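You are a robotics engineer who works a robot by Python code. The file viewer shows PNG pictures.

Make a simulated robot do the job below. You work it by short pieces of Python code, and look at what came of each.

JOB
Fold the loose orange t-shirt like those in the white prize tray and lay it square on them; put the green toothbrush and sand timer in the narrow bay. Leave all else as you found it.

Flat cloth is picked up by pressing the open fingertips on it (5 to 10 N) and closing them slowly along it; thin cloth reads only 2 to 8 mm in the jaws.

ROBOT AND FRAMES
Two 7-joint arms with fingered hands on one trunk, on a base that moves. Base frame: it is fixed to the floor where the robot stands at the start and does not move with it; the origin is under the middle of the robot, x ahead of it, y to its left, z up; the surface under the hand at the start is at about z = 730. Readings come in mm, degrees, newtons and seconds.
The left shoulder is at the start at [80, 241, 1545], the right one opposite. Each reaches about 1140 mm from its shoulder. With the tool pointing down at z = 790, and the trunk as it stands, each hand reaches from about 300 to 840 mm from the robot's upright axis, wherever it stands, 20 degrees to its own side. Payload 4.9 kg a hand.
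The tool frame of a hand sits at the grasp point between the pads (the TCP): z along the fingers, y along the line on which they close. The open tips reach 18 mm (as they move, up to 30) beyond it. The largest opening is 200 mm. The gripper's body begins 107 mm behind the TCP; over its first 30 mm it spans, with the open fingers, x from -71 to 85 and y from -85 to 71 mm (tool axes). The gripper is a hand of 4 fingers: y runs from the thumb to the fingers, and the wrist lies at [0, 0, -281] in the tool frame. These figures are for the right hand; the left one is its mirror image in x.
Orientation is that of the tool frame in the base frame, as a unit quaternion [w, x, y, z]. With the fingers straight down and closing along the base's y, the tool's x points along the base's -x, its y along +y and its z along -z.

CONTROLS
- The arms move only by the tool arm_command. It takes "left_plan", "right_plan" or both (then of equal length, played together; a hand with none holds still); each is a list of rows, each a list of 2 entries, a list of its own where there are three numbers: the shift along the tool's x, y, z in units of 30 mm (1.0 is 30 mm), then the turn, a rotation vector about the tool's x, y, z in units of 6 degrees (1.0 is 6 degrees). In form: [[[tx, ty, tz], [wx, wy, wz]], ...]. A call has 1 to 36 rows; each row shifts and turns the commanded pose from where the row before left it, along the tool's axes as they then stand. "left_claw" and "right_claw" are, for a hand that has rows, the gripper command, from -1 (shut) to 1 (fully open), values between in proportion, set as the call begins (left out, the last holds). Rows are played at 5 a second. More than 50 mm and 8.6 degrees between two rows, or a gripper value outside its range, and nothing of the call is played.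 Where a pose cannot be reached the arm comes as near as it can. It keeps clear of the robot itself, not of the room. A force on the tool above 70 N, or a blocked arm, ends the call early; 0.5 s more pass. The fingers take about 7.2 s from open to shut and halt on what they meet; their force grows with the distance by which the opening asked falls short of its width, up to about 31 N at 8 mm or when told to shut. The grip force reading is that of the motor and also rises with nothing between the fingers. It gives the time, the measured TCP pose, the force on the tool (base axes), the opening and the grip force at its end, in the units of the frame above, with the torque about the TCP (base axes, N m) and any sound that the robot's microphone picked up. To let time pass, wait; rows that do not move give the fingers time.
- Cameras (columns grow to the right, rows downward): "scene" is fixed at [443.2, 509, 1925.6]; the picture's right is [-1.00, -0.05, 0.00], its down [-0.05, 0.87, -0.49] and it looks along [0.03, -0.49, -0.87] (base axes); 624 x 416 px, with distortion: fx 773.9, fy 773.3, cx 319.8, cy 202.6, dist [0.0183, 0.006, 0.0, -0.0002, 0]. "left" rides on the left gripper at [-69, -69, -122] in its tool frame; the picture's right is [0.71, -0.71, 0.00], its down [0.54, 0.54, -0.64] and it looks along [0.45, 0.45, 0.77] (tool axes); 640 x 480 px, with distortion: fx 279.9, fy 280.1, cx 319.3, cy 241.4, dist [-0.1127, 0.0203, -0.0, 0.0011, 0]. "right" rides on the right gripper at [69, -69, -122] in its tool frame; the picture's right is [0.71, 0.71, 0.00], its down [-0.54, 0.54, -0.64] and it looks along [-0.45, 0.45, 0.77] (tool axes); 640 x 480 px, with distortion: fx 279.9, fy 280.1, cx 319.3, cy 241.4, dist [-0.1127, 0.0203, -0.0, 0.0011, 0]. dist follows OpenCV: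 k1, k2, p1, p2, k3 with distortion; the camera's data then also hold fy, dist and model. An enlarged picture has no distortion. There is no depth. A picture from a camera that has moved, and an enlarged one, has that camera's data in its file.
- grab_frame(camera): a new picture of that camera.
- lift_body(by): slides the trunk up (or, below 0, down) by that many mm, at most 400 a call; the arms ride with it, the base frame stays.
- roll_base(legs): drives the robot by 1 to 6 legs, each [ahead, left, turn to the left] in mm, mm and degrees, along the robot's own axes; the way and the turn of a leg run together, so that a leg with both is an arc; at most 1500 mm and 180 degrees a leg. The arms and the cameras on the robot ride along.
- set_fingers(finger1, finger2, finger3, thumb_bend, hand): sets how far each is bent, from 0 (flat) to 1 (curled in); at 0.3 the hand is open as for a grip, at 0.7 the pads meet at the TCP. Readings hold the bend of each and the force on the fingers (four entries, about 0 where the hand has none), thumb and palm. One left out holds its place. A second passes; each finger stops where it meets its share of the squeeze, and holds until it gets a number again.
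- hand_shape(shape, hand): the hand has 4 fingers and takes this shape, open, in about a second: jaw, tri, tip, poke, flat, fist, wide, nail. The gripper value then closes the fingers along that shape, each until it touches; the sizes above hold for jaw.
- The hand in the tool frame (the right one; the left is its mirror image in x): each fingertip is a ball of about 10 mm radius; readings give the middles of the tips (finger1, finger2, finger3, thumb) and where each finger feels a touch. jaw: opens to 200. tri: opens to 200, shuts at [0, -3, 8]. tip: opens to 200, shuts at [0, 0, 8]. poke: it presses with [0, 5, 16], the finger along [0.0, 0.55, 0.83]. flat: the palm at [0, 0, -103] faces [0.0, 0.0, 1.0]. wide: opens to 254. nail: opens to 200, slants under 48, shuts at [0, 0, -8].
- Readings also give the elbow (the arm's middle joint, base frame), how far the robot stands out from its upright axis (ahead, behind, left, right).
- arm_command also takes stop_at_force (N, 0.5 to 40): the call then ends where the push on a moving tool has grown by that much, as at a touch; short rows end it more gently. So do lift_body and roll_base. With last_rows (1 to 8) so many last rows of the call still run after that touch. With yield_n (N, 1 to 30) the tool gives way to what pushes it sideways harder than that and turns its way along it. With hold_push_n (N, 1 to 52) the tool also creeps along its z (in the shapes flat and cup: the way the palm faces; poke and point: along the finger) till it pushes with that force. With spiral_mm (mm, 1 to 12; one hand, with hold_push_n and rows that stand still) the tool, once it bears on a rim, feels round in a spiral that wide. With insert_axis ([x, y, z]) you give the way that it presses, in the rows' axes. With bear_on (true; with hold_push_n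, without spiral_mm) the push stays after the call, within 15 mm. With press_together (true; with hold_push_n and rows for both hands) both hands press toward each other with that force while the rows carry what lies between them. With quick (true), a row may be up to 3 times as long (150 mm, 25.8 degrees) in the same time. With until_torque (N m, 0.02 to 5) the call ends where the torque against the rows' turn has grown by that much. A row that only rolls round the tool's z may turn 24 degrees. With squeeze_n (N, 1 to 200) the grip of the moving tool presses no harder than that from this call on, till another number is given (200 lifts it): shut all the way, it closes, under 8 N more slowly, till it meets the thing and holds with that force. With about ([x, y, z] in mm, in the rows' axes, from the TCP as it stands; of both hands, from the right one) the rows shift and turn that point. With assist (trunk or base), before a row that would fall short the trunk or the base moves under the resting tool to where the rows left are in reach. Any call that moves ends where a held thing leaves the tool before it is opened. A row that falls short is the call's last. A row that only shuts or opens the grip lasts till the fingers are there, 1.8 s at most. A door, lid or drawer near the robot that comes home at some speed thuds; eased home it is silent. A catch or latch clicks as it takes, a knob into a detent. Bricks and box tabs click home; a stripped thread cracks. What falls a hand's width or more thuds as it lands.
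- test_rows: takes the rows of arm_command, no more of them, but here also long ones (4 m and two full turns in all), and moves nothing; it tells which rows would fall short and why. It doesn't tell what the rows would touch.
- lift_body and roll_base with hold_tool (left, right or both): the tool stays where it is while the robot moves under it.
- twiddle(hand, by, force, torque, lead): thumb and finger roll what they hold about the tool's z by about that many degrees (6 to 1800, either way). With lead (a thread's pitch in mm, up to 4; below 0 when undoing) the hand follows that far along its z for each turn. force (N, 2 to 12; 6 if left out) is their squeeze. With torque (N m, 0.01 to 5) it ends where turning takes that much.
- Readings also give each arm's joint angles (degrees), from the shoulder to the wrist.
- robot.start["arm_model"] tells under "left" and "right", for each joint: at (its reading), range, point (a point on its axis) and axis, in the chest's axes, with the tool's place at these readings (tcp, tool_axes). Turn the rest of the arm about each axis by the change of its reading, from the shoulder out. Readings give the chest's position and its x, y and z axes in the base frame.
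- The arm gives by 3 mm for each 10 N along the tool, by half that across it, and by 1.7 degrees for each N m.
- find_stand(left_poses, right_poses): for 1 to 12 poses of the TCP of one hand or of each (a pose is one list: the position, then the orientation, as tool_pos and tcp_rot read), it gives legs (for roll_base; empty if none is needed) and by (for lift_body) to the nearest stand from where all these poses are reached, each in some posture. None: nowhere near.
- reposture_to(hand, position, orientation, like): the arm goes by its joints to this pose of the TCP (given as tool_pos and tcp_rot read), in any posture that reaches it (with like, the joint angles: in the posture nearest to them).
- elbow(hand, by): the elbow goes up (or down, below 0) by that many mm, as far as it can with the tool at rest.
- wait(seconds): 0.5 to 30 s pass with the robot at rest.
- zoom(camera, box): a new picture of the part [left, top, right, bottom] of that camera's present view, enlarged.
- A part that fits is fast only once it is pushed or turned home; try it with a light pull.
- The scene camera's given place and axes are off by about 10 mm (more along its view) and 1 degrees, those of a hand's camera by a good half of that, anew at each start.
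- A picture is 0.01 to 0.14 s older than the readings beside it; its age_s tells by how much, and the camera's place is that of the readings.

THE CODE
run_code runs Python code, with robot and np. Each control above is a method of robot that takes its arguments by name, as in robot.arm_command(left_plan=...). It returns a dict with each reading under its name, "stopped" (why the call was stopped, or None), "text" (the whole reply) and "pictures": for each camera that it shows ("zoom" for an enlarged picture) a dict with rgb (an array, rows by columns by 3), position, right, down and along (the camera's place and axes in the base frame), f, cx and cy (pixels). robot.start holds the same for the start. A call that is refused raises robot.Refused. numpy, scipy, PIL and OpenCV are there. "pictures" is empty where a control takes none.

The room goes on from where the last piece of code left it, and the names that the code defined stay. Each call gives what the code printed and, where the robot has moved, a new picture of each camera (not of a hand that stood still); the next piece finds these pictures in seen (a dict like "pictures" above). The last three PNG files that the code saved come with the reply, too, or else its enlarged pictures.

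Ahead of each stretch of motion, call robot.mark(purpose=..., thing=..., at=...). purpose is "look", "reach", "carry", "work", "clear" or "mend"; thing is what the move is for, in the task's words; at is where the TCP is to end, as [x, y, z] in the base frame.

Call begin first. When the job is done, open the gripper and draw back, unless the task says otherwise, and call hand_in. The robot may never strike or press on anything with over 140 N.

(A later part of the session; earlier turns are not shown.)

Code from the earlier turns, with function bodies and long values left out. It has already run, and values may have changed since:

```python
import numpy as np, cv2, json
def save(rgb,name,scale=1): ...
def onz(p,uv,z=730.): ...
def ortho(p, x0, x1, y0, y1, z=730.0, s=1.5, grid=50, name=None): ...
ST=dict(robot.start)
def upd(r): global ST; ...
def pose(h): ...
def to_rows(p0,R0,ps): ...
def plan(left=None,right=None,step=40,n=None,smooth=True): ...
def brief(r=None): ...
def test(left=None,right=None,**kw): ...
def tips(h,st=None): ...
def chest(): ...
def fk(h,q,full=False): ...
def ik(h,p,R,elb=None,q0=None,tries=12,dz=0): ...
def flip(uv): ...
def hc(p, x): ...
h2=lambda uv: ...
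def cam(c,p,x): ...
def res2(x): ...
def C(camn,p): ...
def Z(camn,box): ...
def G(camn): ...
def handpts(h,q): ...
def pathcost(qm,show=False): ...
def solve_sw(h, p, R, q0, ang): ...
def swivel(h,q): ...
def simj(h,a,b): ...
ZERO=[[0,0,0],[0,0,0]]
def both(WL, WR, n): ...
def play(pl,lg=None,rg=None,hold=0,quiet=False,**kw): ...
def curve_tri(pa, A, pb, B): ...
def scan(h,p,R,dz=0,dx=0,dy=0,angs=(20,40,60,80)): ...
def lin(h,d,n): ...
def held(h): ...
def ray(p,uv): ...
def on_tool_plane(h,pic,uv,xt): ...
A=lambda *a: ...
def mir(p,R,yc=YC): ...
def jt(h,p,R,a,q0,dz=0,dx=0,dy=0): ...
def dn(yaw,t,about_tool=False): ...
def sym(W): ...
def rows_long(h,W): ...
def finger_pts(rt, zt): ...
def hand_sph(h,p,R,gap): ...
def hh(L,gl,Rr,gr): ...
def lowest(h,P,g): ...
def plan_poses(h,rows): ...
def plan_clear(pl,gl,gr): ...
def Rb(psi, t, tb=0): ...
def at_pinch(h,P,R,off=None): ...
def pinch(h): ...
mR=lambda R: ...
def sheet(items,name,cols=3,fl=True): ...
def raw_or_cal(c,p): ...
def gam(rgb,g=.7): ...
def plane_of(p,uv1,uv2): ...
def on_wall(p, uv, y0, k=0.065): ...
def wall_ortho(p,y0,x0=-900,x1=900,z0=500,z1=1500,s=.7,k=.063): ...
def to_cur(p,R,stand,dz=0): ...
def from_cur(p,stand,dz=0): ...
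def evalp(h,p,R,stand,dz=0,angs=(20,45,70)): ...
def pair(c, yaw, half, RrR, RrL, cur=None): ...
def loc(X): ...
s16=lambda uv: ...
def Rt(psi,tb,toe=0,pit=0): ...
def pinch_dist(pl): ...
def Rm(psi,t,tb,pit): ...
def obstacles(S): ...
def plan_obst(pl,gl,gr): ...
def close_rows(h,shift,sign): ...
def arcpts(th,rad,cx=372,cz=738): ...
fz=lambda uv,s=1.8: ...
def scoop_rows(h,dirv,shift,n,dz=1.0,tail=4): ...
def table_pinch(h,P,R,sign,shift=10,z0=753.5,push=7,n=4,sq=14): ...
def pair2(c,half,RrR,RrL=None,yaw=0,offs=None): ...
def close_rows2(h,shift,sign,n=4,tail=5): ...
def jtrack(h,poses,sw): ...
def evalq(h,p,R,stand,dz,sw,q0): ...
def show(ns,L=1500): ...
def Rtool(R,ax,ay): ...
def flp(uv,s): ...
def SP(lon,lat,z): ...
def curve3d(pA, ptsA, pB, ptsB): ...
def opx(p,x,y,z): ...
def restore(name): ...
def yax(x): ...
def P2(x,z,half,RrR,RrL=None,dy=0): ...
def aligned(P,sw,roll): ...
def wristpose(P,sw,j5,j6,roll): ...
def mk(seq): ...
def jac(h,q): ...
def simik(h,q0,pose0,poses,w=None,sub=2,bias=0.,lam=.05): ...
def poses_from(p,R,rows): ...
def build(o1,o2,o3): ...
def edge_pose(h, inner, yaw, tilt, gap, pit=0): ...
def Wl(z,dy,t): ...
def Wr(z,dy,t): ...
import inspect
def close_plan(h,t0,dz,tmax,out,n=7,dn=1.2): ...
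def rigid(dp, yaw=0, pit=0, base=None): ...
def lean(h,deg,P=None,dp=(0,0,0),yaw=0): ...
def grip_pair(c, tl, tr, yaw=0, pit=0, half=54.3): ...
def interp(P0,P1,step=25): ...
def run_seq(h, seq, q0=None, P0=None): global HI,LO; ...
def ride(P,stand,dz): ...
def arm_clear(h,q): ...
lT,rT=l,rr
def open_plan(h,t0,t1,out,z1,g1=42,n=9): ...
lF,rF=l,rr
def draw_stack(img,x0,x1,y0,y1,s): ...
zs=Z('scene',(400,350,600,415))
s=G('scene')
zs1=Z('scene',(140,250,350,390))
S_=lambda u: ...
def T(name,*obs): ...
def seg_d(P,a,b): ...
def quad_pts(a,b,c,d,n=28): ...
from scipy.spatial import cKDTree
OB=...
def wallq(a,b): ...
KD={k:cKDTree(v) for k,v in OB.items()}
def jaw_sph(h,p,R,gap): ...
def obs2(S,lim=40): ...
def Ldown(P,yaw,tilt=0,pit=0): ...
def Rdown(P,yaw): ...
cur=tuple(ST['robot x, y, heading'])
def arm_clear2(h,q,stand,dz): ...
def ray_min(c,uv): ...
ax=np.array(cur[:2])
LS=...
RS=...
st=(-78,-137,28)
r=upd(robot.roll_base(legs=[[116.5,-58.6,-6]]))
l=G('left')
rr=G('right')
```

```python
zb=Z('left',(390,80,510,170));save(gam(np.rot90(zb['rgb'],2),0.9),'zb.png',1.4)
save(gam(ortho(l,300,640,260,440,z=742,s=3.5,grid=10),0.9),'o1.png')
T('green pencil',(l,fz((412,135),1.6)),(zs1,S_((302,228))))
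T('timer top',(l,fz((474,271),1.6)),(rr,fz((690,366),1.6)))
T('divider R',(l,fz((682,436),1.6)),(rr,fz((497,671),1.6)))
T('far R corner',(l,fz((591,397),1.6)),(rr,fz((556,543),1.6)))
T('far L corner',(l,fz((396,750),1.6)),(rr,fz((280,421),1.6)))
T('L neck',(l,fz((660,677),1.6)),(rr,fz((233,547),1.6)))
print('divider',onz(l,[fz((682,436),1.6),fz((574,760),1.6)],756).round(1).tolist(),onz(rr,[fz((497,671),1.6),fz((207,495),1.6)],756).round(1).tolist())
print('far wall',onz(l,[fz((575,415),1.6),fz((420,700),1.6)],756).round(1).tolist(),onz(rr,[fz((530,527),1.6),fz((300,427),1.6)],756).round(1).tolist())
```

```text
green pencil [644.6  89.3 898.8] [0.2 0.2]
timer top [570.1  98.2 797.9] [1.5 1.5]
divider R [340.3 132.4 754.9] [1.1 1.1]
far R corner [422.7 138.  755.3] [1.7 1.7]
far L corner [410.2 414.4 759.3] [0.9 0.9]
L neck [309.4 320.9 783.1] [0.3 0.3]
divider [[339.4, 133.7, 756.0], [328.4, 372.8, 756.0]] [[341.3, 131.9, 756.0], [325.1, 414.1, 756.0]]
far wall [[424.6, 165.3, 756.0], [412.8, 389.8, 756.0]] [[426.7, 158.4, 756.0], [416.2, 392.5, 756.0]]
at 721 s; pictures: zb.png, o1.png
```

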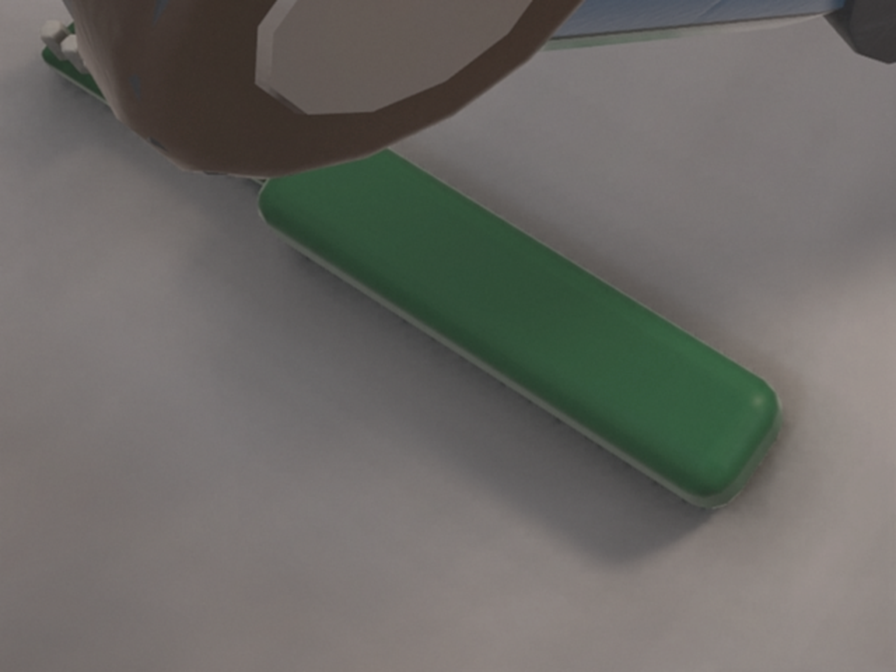

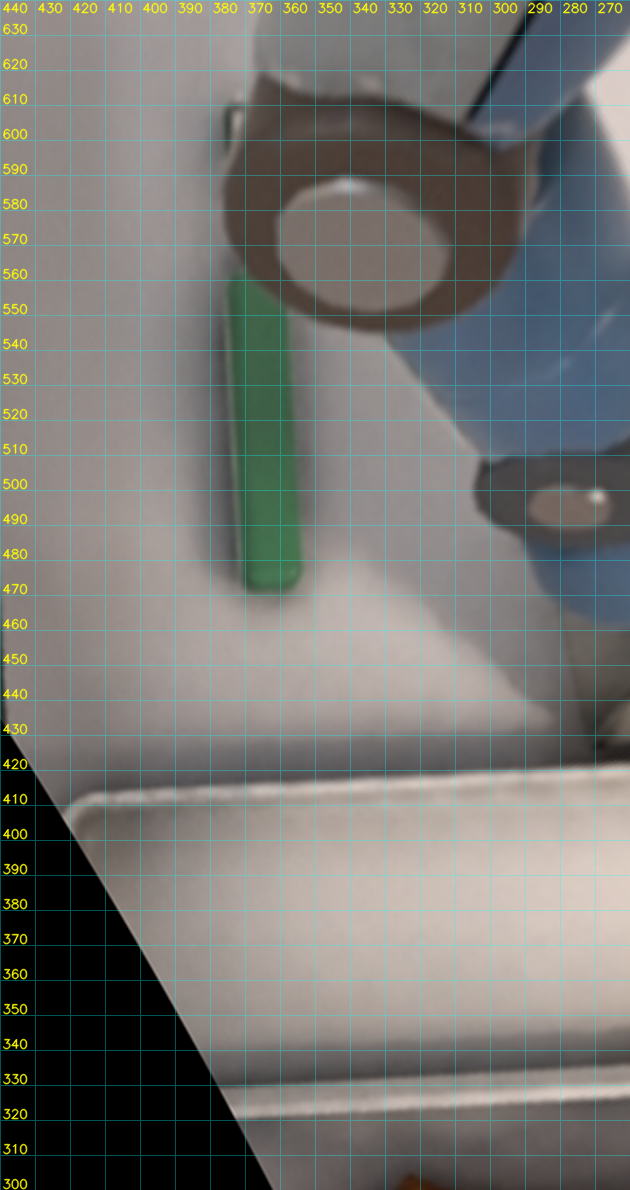

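```python
cur=tuple(ST['robot x, y, heading'])
OB['tray']=np.r_[wallq((425,140),(411,415)),wallq((428,140),(414,415)),wallq((340,133),(326,413)),wallq((88,120),(423,138)),wallq((78,400),(411,418))];KD['tray']=cKDTree(OB['tray'])
WL=[Ldown((478,352,905),-3,3,1),Ldown((514,364,845),3.3,0,0),Ldown((519,364,770),3.3,0,0)]
WR=[Rdown((445,85,922),0),Rdown((485,55,925),18),Rdown((505,45,925),27)]
pl,d=both(WL,WR,14)
PL_=plan_poses('left',pl['left_plan']);PR_=plan_poses('right',pl['right_plan'])
print(min(plan_clear(pl,43,43)),obs2(np.concatenate([hand_sph('left',*P,40)[0] for P in PL_]),60),obs2(np.concatenate([hand_sph('right',*P,43)[0] for P in PR_]),60),obs2(jaw_sph('right',*WR[-1],200),80))
o=run_seq('left',[(P,cur,0) for P in WL]);print([arm_clear2('left',x['q'],cur,0) for x in o],o[-1])
t=robot.test_rows(**pl)['text'];print(t.split('\n')[0])
if t.startswith('every'):
    play(pl,lg=32)
    print(tips('left').round(1).tolist())
    zl=Z('left',(200,110,440,290));save(gam(np.rot90(zl['rgb'],2),0.9),'zl.png',1.6)
```

```text
(48, 'f2', 'f2') {'cal': 30, 'tray': 43, 'wall': 58, 'table': np.float64(29.0)} {'pens': 34} {'cal': 60, 'pens': 30}
[[156.0, 65.0], [126.0, 63.0], [107.0, 86.0]] {'q': [14, 61, -116, 39, 89, -51, -83], 'm': 28, 'err': 0.0, 'el': [189, 341, 1323], 'wall': 999, 'j6': 51}
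every row is in reach
left p [518. 365. 779.] z [-0.  0. -1.] y [ 0.06 -1.   -0.  ] F [0.2, 2.2, 0.3] gap 31.4 grip 0.0 J [13.3, 59.9, -114.0, 36.7, 88.4, -52.2, -84.4] elb [187.0, 333.0, 1318.0]
right p [504.7  44.1 934. ] z [ 0.01  0.   -1.  ] y [-0.45  0.89  0.  ] F [0.0, -2.7, 1.1] gap 42.9 grip 0.2 J [28.6, 82.4, -128.5, 98.0, 73.7, -53.5, -11.1] elb [547.0, -284.0, 1472.0]
t 724.6 stopped None chest [-70.2, -135.8, 1556.6]
  > left joints allow a turn about the tool's z of: [80.0, -260.0]
  > right joints allow a turn about the tool's z of: [230.0, -160.0]
[[376.8, 356.7, 789.0], [518.9, 339.5, 770.8], [664.1, 373.7, 792.0], [516.6, 391.7, 771.2]]
at 725 s; pictures: scene, right, left, zl.png
```

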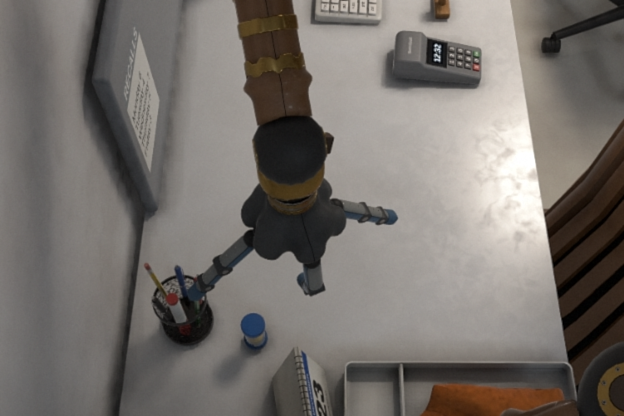

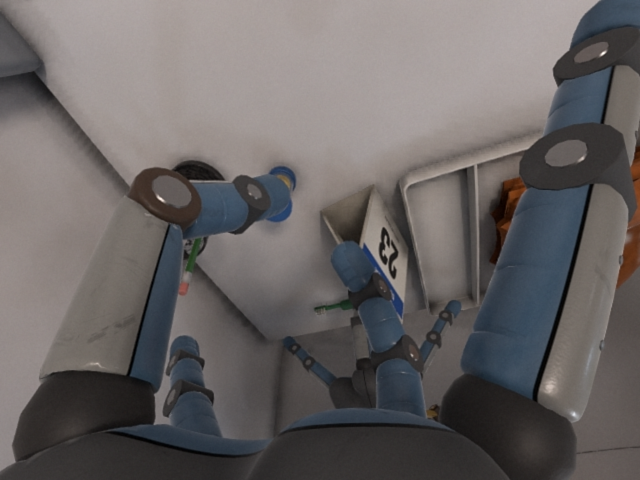

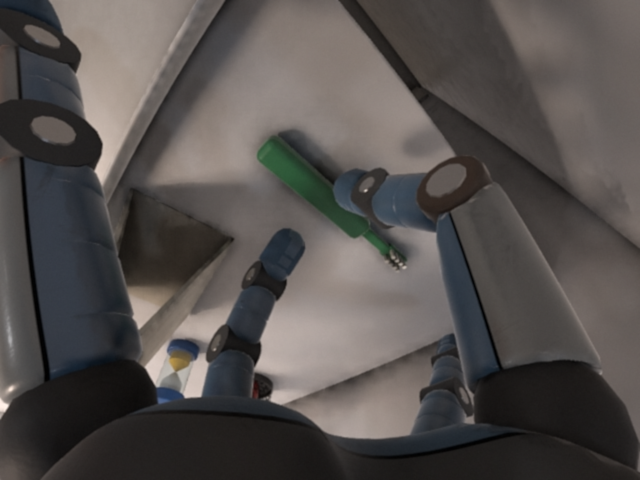

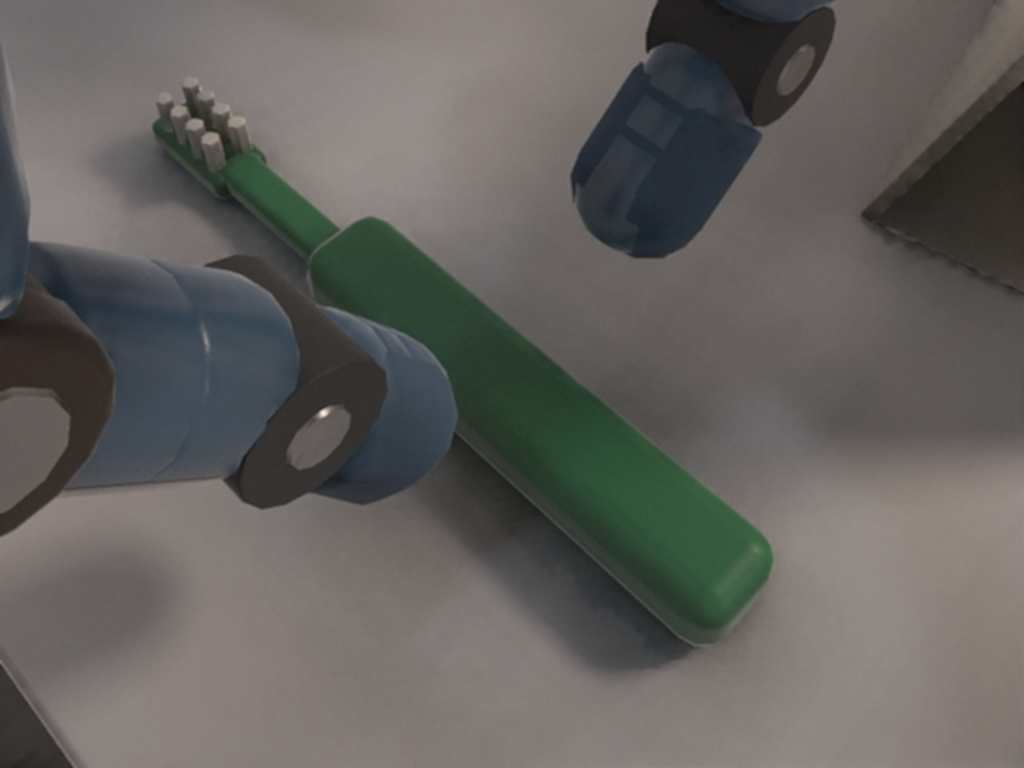

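```python
print('far edge',[onz(zl,[flp(u,1.6) for u in((390,222),(570,375),(760,528))],z).round(1).tolist() for z in(740,743)])
print('near bottom edge',onz(zl,[flp(u,1.6) for u in((460,438),(570,540),(685,638))],732).round(1).tolist())
T('end top',(zl,flp((738,570),1.6)),(zb,flp((735,430),1.4)))
print('head',onz(zl,[flp((160,120),1.6),flp((190,100),1.6)],735).round().tolist())
```

```text
far edge [[[563.0, 357.4, 740.0], [518.7, 355.3, 740.0], [481.2, 352.5, 740.0]], [[561.0, 358.7, 743.0], [517.5, 356.6, 743.0], [480.7, 353.8, 743.0]]]
near bottom edge [[525.4, 373.3, 732.0], [500.8, 372.0, 732.0], [478.9, 369.8, 732.0]]
end top [478.5 360.1 739.8] [0.9 0.9]
head [[617.0, 373.0, 735.0], [618.0, 366.0, 735.0]]
at 725 s; pictures: none, as the robot has not moved
```

```python
r=upd(robot.hand_shape(shape='jaw',hand='right'));print(ST['right_fingertips'],ST['right_finger_gap'])
P=Ldown((519.5,364.2,741.2),3.3,0,0)
pl=plan(left=[P],n=6);pl['right_plan']=[ZERO]*len(pl['left_plan'])
play(pl,rg=56,hold=1)
print(tips('left').round(1).tolist(),ST['left_finger forces'],ST['right_finger_gap'])
zl=Z('left',(200,110,440,290));save(gam(np.rot90(zl['rgb'],2),0.9),'zl.png',1.4)
```

```text
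[[111.3, -0.3, 7.5], [-0.3, 106.7, 8.8], [-111.4, 1.0, 8.4], [-0.4, -108.8, 9.0]] 189.1
left p [521.8 365.  749.5] z [ 0.  0. -1.] y [ 0.06 -1.    0.  ] F [-2.2, 1.4, 5.2] gap 31.4 grip 0.0 J [3.3, 54.6, -106.6, 17.2, 93.6, -51.2, -97.0] elb [204.0, 264.0, 1288.0]
right p [504.5  44.  934. ] z [ 0.  0. -1.] y [-0.45  0.89  0.  ] F [0.3, -1.2, 0.9] gap 88.6 grip 0.1 J [28.5, 82.3, -128.5, 97.9, 73.7, -53.5, -11.2] elb [546.0, -284.0, 1472.0]
t 727.5 stopped None chest [-71.0, -136.6, 1556.6]
  > left joints allow a turn about the tool's z of: [70.0, -270.0]
  > right joints allow a turn about the tool's z of: [230.0, -160.0]
[[380.5, 356.7, 758.6], [522.8, 339.5, 741.4], [667.8, 373.7, 763.4], [520.5, 390.0, 741.6]] [0.0, 1.8, 0.1, 0.0, 4.0, 0.0] 88.6
at 728 s; pictures: scene, right, left, zl.png
```

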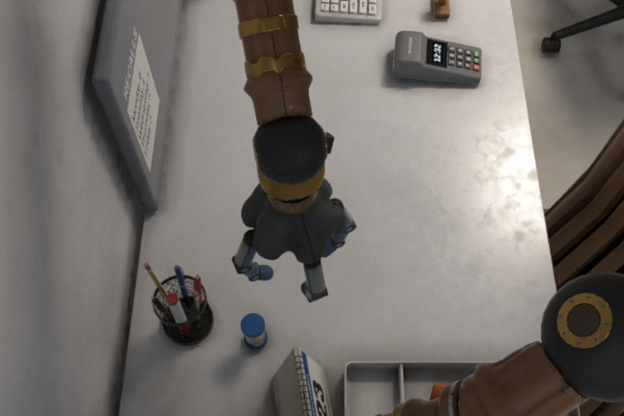

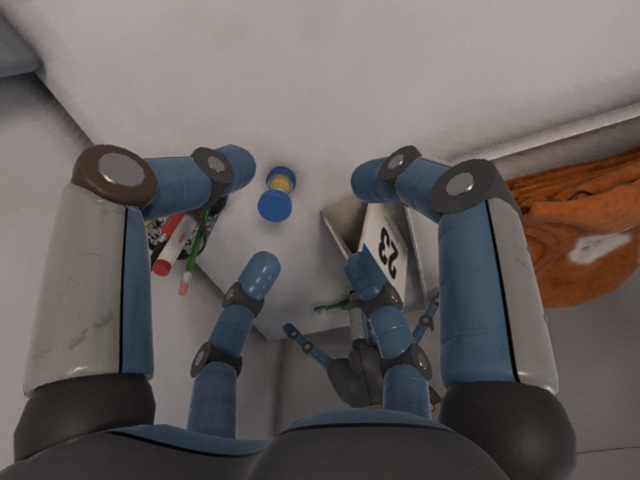

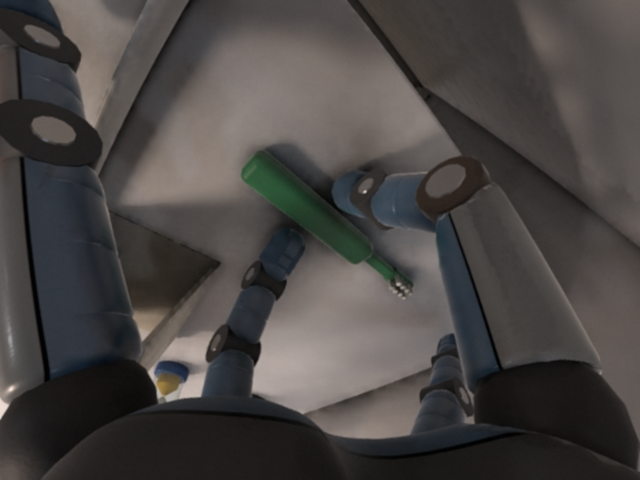

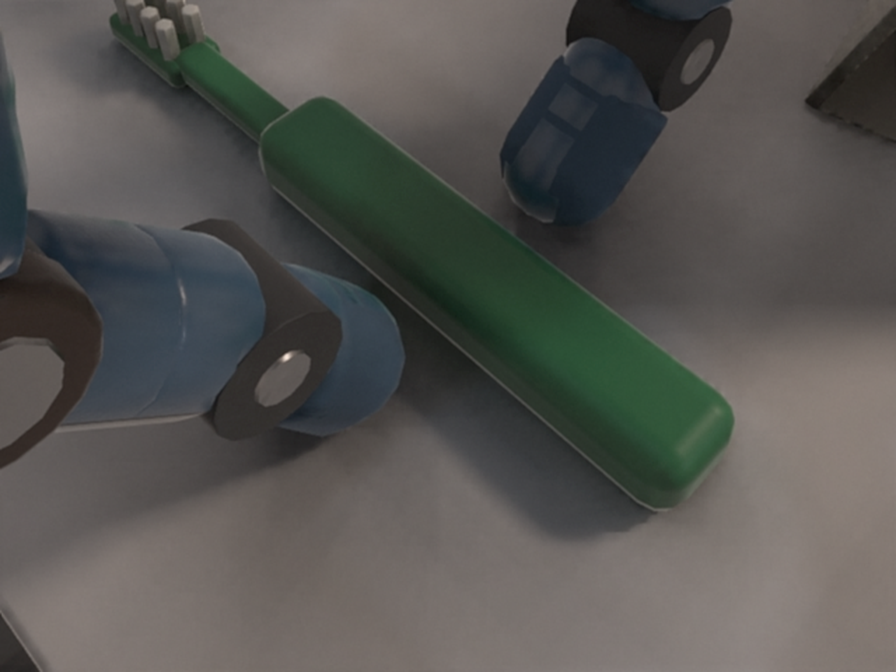

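```python
r=upd(robot.arm_command(left_plan=[ZERO]*6,left_claw=-1,squeeze_n=8,hold_push_n=4))
print(held('left'),ST['left_finger_gap'],tips('left').round(1).tolist(),ST['left_finger forces'],r['stopped'],ST['right_finger_gap'])
if held('left')[0]>28:
    robot.mark(purpose='carry',thing='green toothbrush',at=[372,350,758])
    p,R=pose('left')
    r=upd(robot.arm_command(left_plan=to_rows(p,R,[(p+A(0,0,dz),R) for dz in(4,11,19,28,38)])))
    print(held('left'),ST['left_finger_gap'],ST['left_finger forces'],r['stopped'],pinch('left').round(1))
zl=Z('left',(200,110,440,290));save(gam(np.rot90(zl['rgb'],2),0.9),'zl.png',1.4)
```

```text
(31.3, [0.0, 16.0, 8.0], [0.0, -15.0, 9.0], 7.6) 14.1 [[396.8, 357.8, 746.5], [522.0, 348.6, 741.2], [638.2, 370.8, 743.9], [520.1, 379.9, 740.7]] [2.3, 9.1, 0.1, 0.0, 10.3, 0.0] None 56.3
(31.3, [0.0, 16.0, 8.0], [0.0, -15.0, 9.0], 8.0) 14.1 [0.0, 7.6, 0.0, 0.0, 7.7, 0.1] None [519.4 363.4 779.9]
at 732 s; pictures: scene, right, left, zl.png
```

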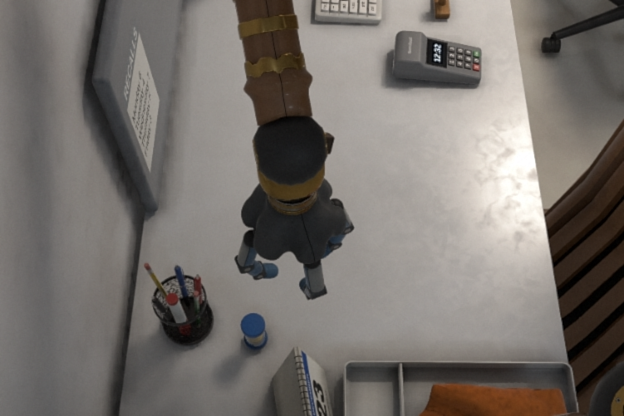

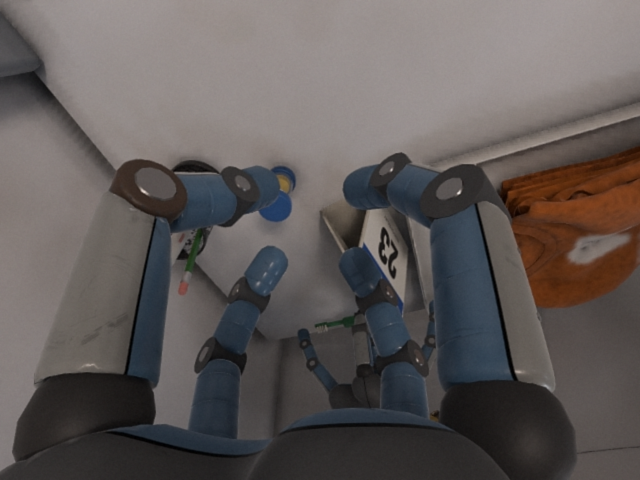

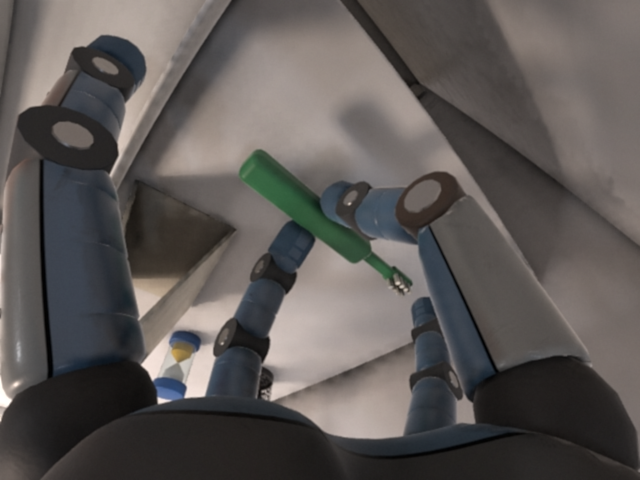

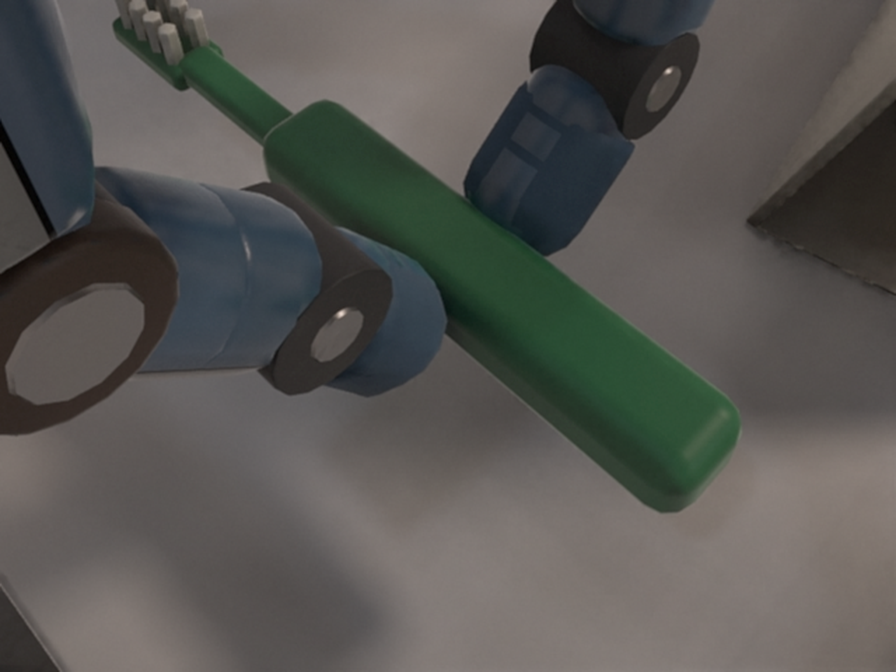

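```python
zs2=Z('scene',(140,250,350,390));zs3=Z('scene',(400,350,600,415))
save(np.vstack([gam(zs1['rgb'],0.7)[250:,300:],gam(zs2['rgb'],0.7)[250:,300:]]),'cmp1.png',3)
save(np.vstack([gam(zs['rgb'],0.7)[200:],gam(zs3['rgb'],0.7)[200:]]),'cmp2.png',2)
l=G('left');save(gam(ortho(l,300,480,240,440,z=756,s=4,grid=10),0.9),'o1.png')
def shift(a,b,box):
    x0,y0,x1,y1=box;ga=cv2.cvtColor(a['rgb'].astype(np.uint8),cv2.COLOR_RGB2GRAY);gb=cv2.cvtColor(b['rgb'].astype(np.uint8),cv2.COLOR_RGB2GRAY)
    res=cv2.matchTemplate(gb[max(y0-15,0):y1+15,max(x0-15,0):x1+15],ga[y0:y1,x0:x1],cv2.TM_CCOEFF_NORMED);_,m,_,loc=cv2.minMaxLoc(res)
    d=(loc[0]-min(15,x0),loc[1]-min(15,y0));c=((x0+x1)/2,(y0+y1)/2)
    return d,round(m,2),(onz(b,[(c[0]+d[0],c[1]+d[1])],756)-onz(a,[c],756)).round(1)
print('calendar',shift(zs1,zs2,(440,280,520,390)),'tray near corner',shift(zs,zs3,(490,225,550,275)))
```

```text
calendar ((0, 0), 0.98, array([[0., 0., 0.]])) tray near corner ((-1, 2), 0.88, array([[0.6, 1. , 0. ]]))
at 732 s; pictures: cmp1.png, cmp2.png, o1.png
```

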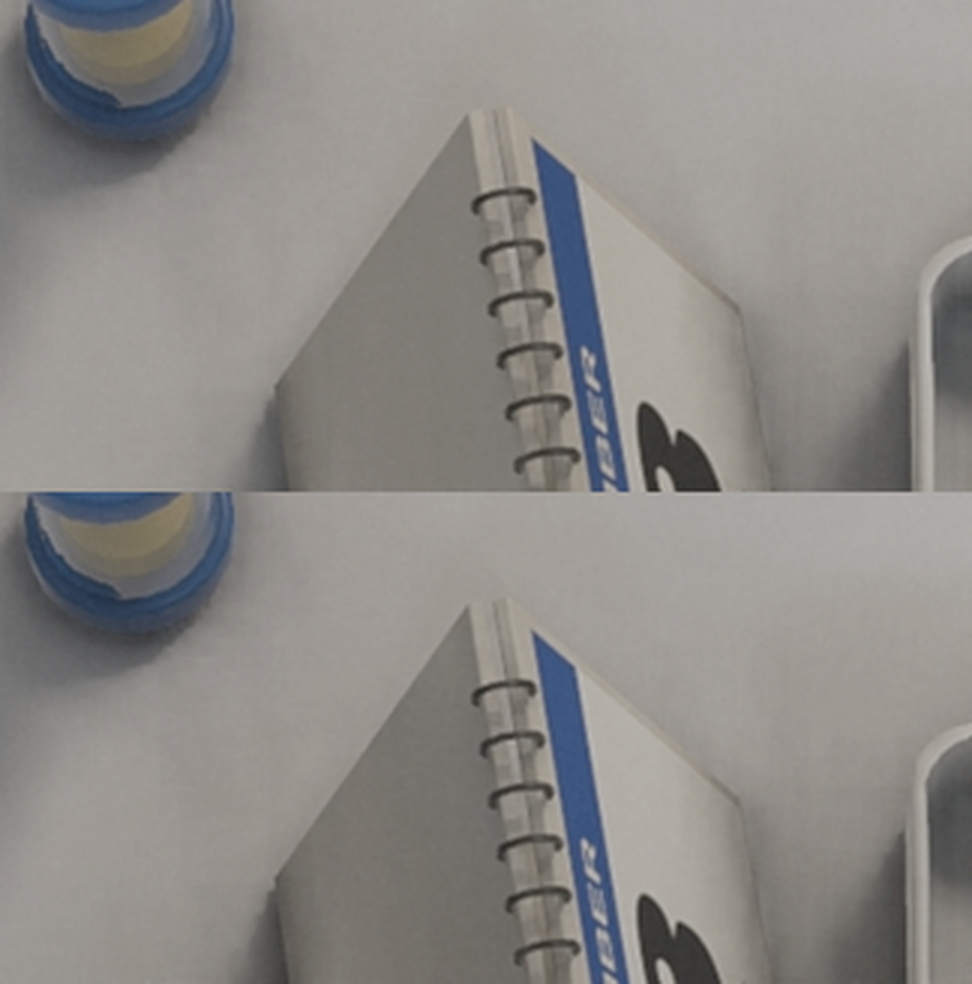

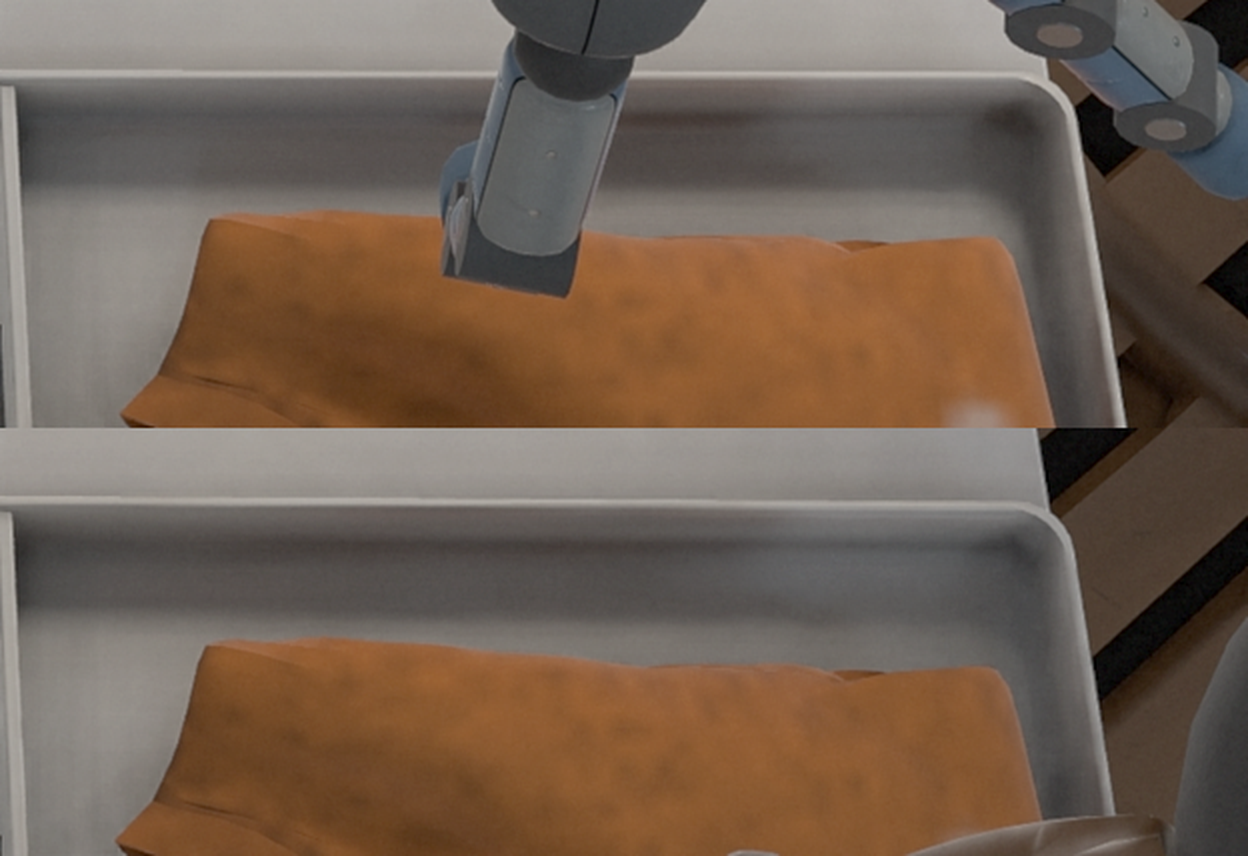

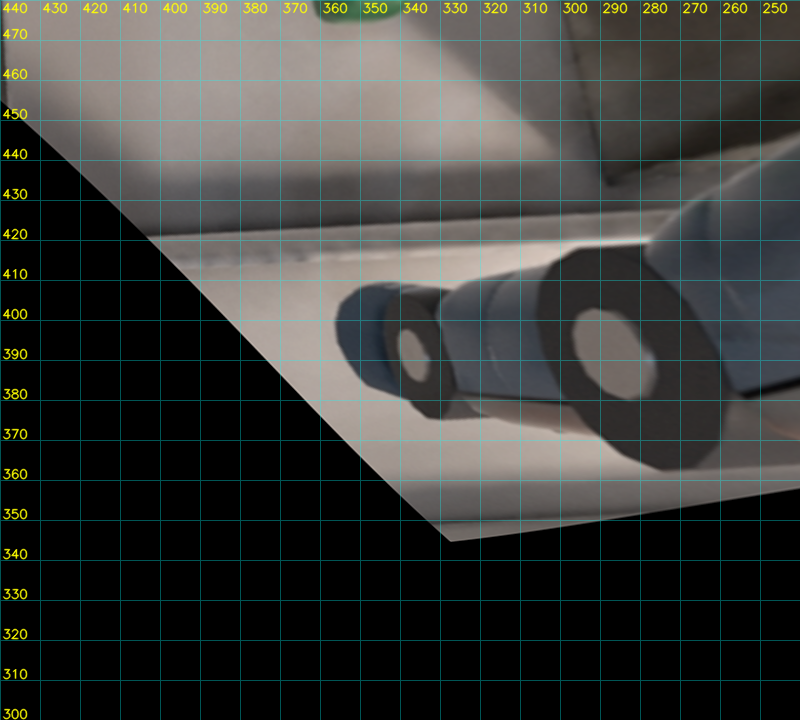

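```python
def Lsph(P,g=14):
    a=hand_sph('left',*P,g)[0];b=hand_sph('left',*P,2)[0]
    Rr_=P[1];ax=Rr_.apply([1,0,0]);ax=ax*np.sign(ax@Ldown((0,0,0),3.3)[1].apply([1,0,0])) if False else ax
    return np.r_[a,b]
sx=np.sign(pose('left')[1].apply([1,0,0])[0])
def tb_sph(P): return np.array([[*(P[0]+P[1].apply([sx*t,0,13])),7] for t in np.linspace(-43,93,15)])
WL=[Ldown((510,364,815),2),Ldown((478,362,868),-10),Ldown((425,357,893),-42),Ldown((381,351,868),-77),Ldown((374,350,800),-87.3)]
pl=plan(left=WL,n=17);PL_=plan_poses('left',pl['left_plan'])
print(len(PL_),obs2(np.concatenate([Lsph(P) for P in PL_]),60),obs2(np.concatenate([tb_sph(P) for P in PL_]),60))
Rj=jaw_sph('right',*pose('right'),56)
print('to right hand',min((np.linalg.norm(Lsph(P)[:,None,:3]-Rj[None,:,:3],axis=2)-Lsph(P)[:,None,3]-Rj[None,:,3]).min() for P in PL_).round())
o=run_seq('left',[(P,cur,0) for P in WL+[Ldown((374,350,751),-87.3)]])
for x in o: print(x,arm_clear2('left',x['q'],cur,0))
print(robot.test_rows(**pl)['text'].split('\n')[0])
```

```text
17 {'cal': 17, 'tray': 32, 'shirt': 40, 'wall': 18, 'table': np.float64(52.0)} {'cal': 13, 'tray': 38, 'table': np.float64(50.4)}
to right hand 126.0
{'q': [21, 65, -116, 52, 83, -55, -77], 'm': 31, 'err': 0.0, 'el': [168, 389, 1350], 'wall': 999, 'j6': 54} [107.0, 60.0]
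{'q': [29, 71, -119, 69, 80, -57, -80], 'm': 28, 'err': 0.0, 'el': [136, 442, 1391], 'wall': 999, 'j6': 55} [129.0, 50.0]
{'q': [35, 76, -124, 83, 78, -55, -104], 'm': 23, 'err': 0.0, 'el': [104, 479, 1425], 'wall': 999, 'j6': 55} [146.0, 52.0]
{'q': [37, 77, -130, 88, 75, -50, -134], 'm': 17, 'err': 0.0, 'el': [89, 489, 1429], 'wall': 999, 'j6': 50} [135.0, 43.0]
{'q': [34, 71, -133, 80, 74, -45, -146], 'm': 14, 'err': 0.0, 'el': [100, 464, 1384], 'wall': 999, 'j6': 45} [110.0, 30.0]
{'q': [32, 66, -133, 72, 75, -42, -150], 'm': 14, 'err': 0.0, 'el': [104, 441, 1348], 'wall': 999, 'j6': 42} [95.0, 25.0]
every row is in reach
at 732 s; pictures: scene
```

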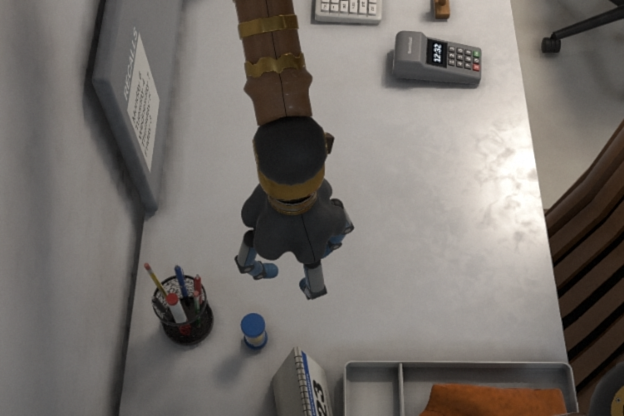

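```python
WL=[Ldown((510,364,817),2),Ldown((478,362,876),-8),Ldown((425,357,905),-42),Ldown((380,351,880),-79),Ldown((374,349,790),-87.3)]
pl=plan(left=WL,n=18);PL_=plan_poses('left',pl['left_plan'])
o1=obs2(np.concatenate([Lsph(P) for P in PL_]),60);o2=obs2(np.concatenate([tb_sph(P) for P in PL_]),60);print(o1,o2)
t=robot.test_rows(**pl)['text']
if t.startswith('every') and min(o1.values())>12:
    play(pl);print(held('left'),tips('left').round(1).tolist())
    l=G('left');save(gam(np.rot90(l['rgb'],2),0.8),'l.png',1.6)
    save(gam(ortho(l,280,450,200,440,z=756,s=4,grid=10),0.9),'o1.png')
```

```text
{'cal': 29, 'tray': 30, 'shirt': 33, 'wall': 19, 'table': np.float64(49.0)} {'cal': 25, 'tray': 30, 'shirt': 59, 'table': np.float64(47.5)}
left p [374.  349.6 797.8] z [-0.  0. -1.] y [-1.   -0.05 -0.  ] F [-0.6, 1.5, 0.1] gap 14.1 grip 7.9 J [34.9, 68.5, -130.6, 77.7, 71.6, -47.9, -147.3] elb [90.0, 459.0, 1368.0]
right p [504.4  44.6 934. ] z [ 0.  0. -1.] y [-0.45  0.89 -0.  ] F [-1.4, -2.2, 0.6] gap 56.3 grip 0.1 J [28.5, 82.4, -128.5, 98.0, 73.7, -53.5, -11.1] elb [547.0, -284.0, 1472.0]
t 736.3 stopped None chest [-71.1, -135.3, 1556.3]
  > left joints allow a turn about the tool's z of: [20.0, -360.0]
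(31.3, [0.0, 16.0, 8.0], [0.0, -15.0, 9.0], 7.9) [[368.2, 464.8, 792.3], [358.1, 348.6, 789.6], [380.0, 234.9, 791.6], [389.4, 350.3, 789.1]]
at 736 s; pictures: scene, left, l.png, o1.png
```

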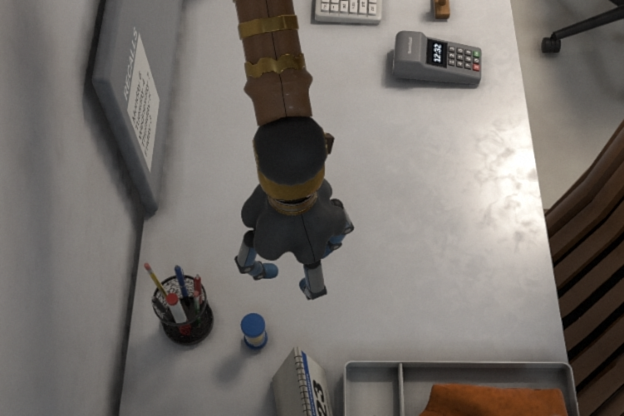

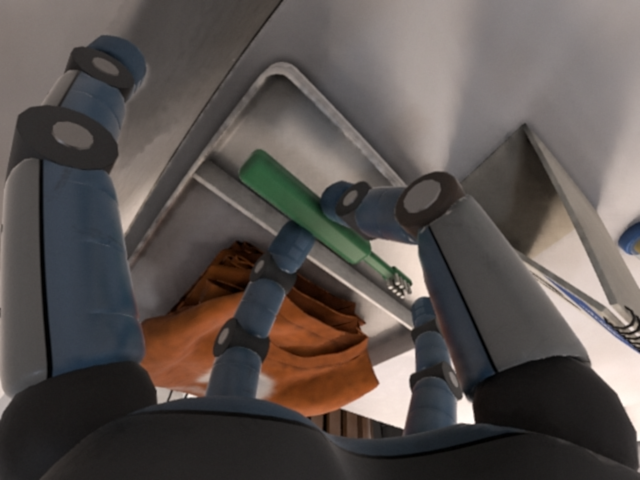

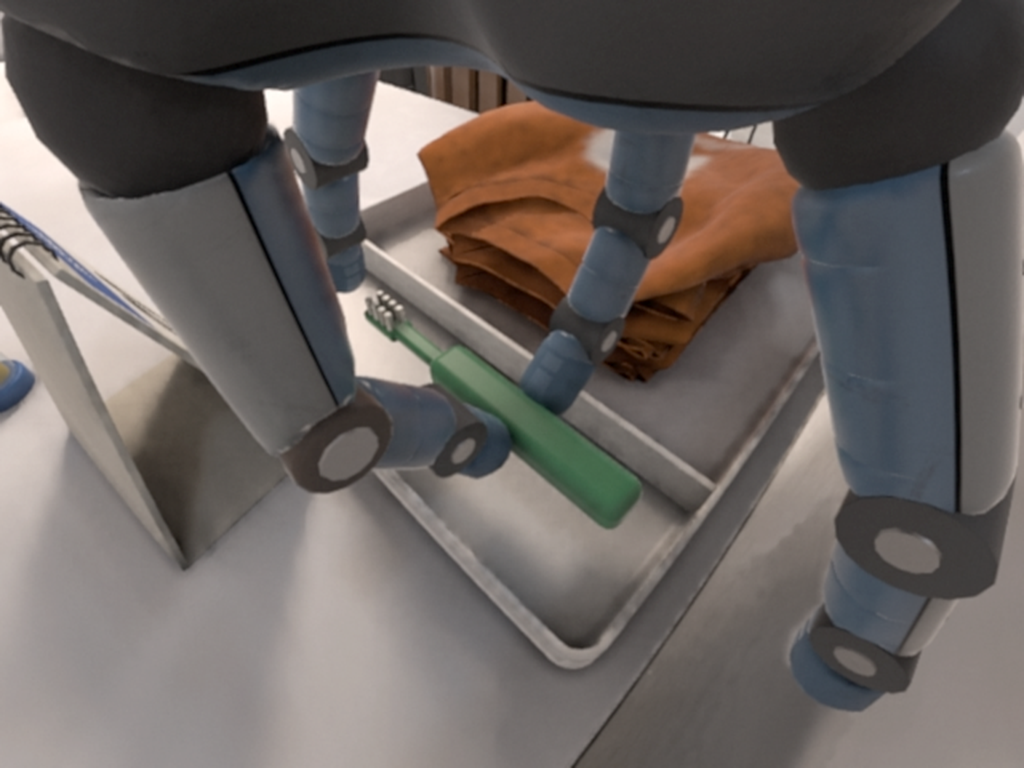

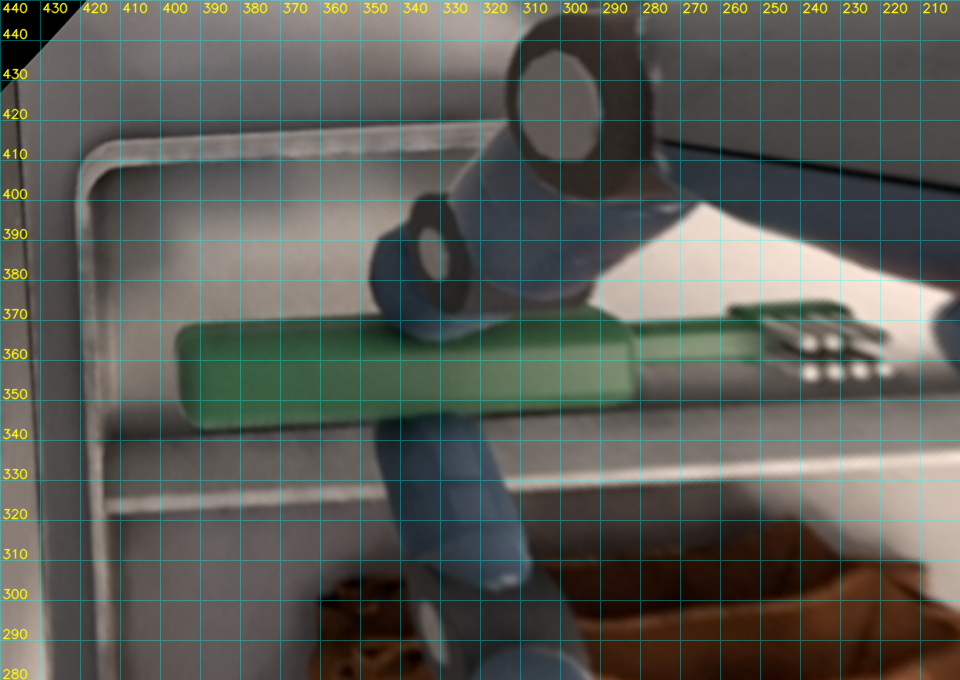

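```python
P=Ldown((371.5,346.5,746),-87.3)
print(obs2(hand_sph('left',*P,12)[0],30),obs2(hand_sph('left',*P,23)[0],30))
pl=plan(left=[Ldown((371.5,347,762),-87.3)],n=4)
play(pl,quiet=True)
p,R=pose('left');r=upd(robot.arm_command(left_plan=to_rows(p,R,[(p+(P[0]-p)*f,R) for f in(.3,.6,.85,1)]),stop_at_force=5))
print(r['stopped'],ST['left_ft_force'],ST['left_finger forces'],tips('left').round(1).tolist())
l=G('left');save(gam(np.rot90(l['rgb'],2),0.8),'l.png',1.6)
```

```text
{'tray': 6, 'shirt': 5, 'wall': 24, 'table': np.float64(5.0)} {'tray': 2, 'shirt': 2, 'wall': 13, 'table': np.float64(5.0)}
None [1.9, 0.9, 4.5] [0.0, 12.7, 0.0, 0.0, 8.4, 0.1] [[367.3, 462.2, 750.1], [356.2, 346.1, 747.8], [377.1, 232.2, 750.0], [387.4, 347.6, 747.1]]
at 739 s; pictures: scene, left, l.png
```

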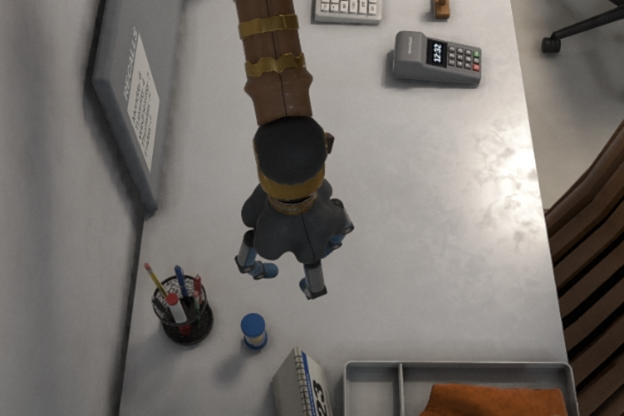

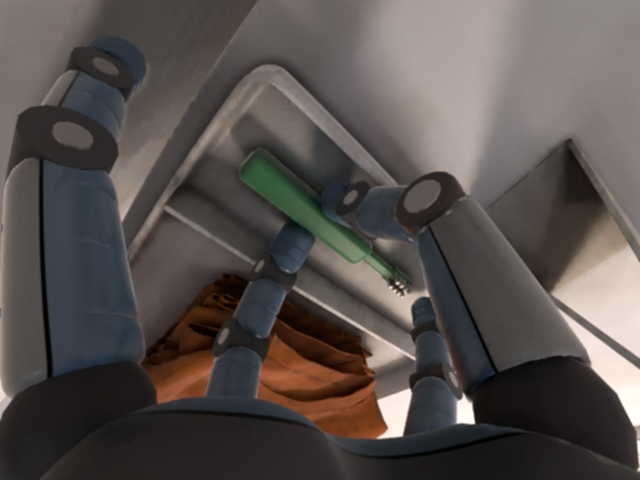

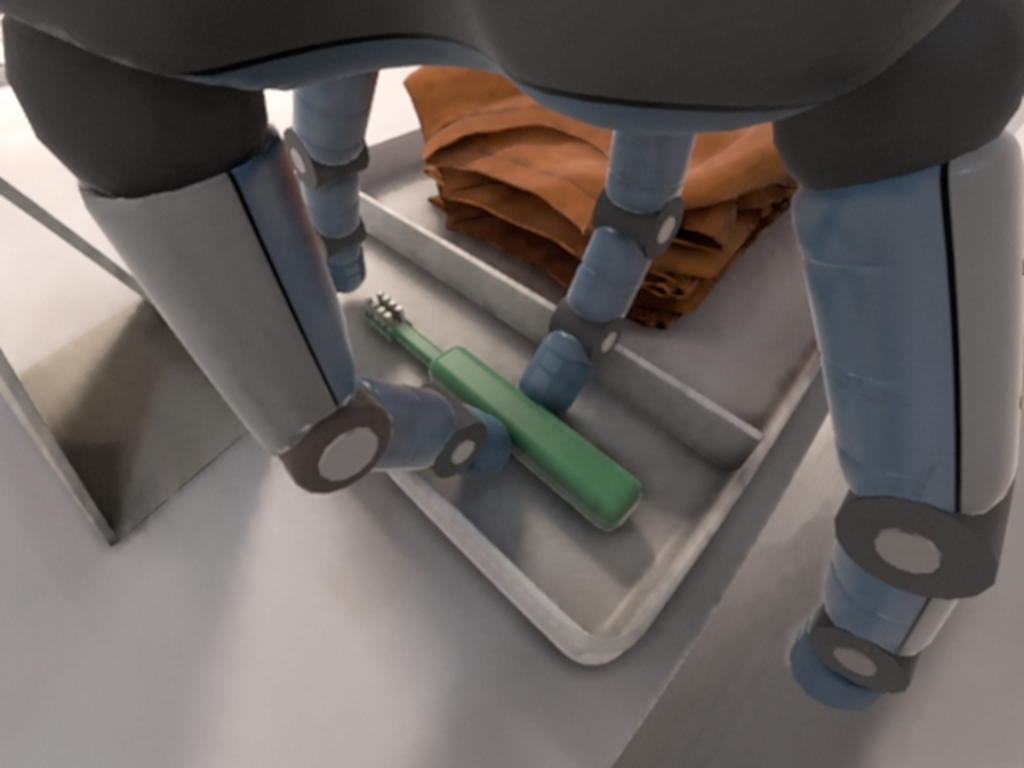

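```python
pL,RL=pose('left');cL=pinch('left')
WL=[Ldown(cL+A(0,0,50),-87.3),Ldown((362,340,880),-80),Ldown((290,315,945),-45),Ldown((170,290,985),-5)]
WR=[pose('right'),Rdown((530,66,922),27),Rdown((563,92,890),27),Rdown((569.8,97.8,835),27)]
plL=plan(left=WL,n=16);plR=plan(right=WR[1:],n=len(plL['left_plan']))
pl={**plL,**plR};PL_=plan_poses('left',pl['left_plan']);PR_=plan_poses('right',pl['right_plan'])
print(obs2(np.concatenate([hand_sph('left',*P,22)[0] for P in PL_[2:]]),60),obs2(np.concatenate([jaw_sph('right',*P,56) for P in PR_]),60))
def hh2(a,b): return (np.linalg.norm(a[:,None,:3]-b[None,:,:3],axis=2)-a[:,None,3]-b[None,:,3]).min().round()
print(min(hh2(hand_sph('left',*a,22)[0],jaw_sph('right',*b,56)) for a,b in zip(PL_,PR_)),hh2(hand_sph('left',*WL[-1],22)[0],jaw_sph('right',*Rdown((381,180,840),35),56)))
for x in run_seq('left',[(P,cur,0) for P in WL]): print(x,arm_clear2('left',x['q'],cur,0))
print(robot.test_rows(**pl)['text'].split('\n')[0])
```

```text
{'shirt': 54, 'wall': 15} {'cal': 31, 'pens': 21}
115.0 43.0
{'q': [35, 70, -131, 79, 72, -48, -146], 'm': 16, 'err': 0.0, 'el': [92, 464, 1377], 'wall': 999, 'j6': 46} [106.0, 26.0]
{'q': [39, 77, -129, 92, 71, -53, -134], 'm': 16, 'err': 0.0, 'el': [76, 496, 1430], 'wall': 999, 'j6': 49} [149.0, 50.0]
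{'q': [50, 79, -126, 111, 63, -62, -92], 'm': 18, 'err': 0.0, 'el': [1, 530, 1446], 'wall': 999, 'j6': 54} [205.0, 80.0]
{'q': [68, 76, -128, 130, 52, -73, -50], 'm': 17, 'err': 0.0, 'el': [-134, 540, 1423], 'wall': 999, 'j6': 63} [231.0, 91.0]
every row is in reach
at 739 s; pictures: scene
```

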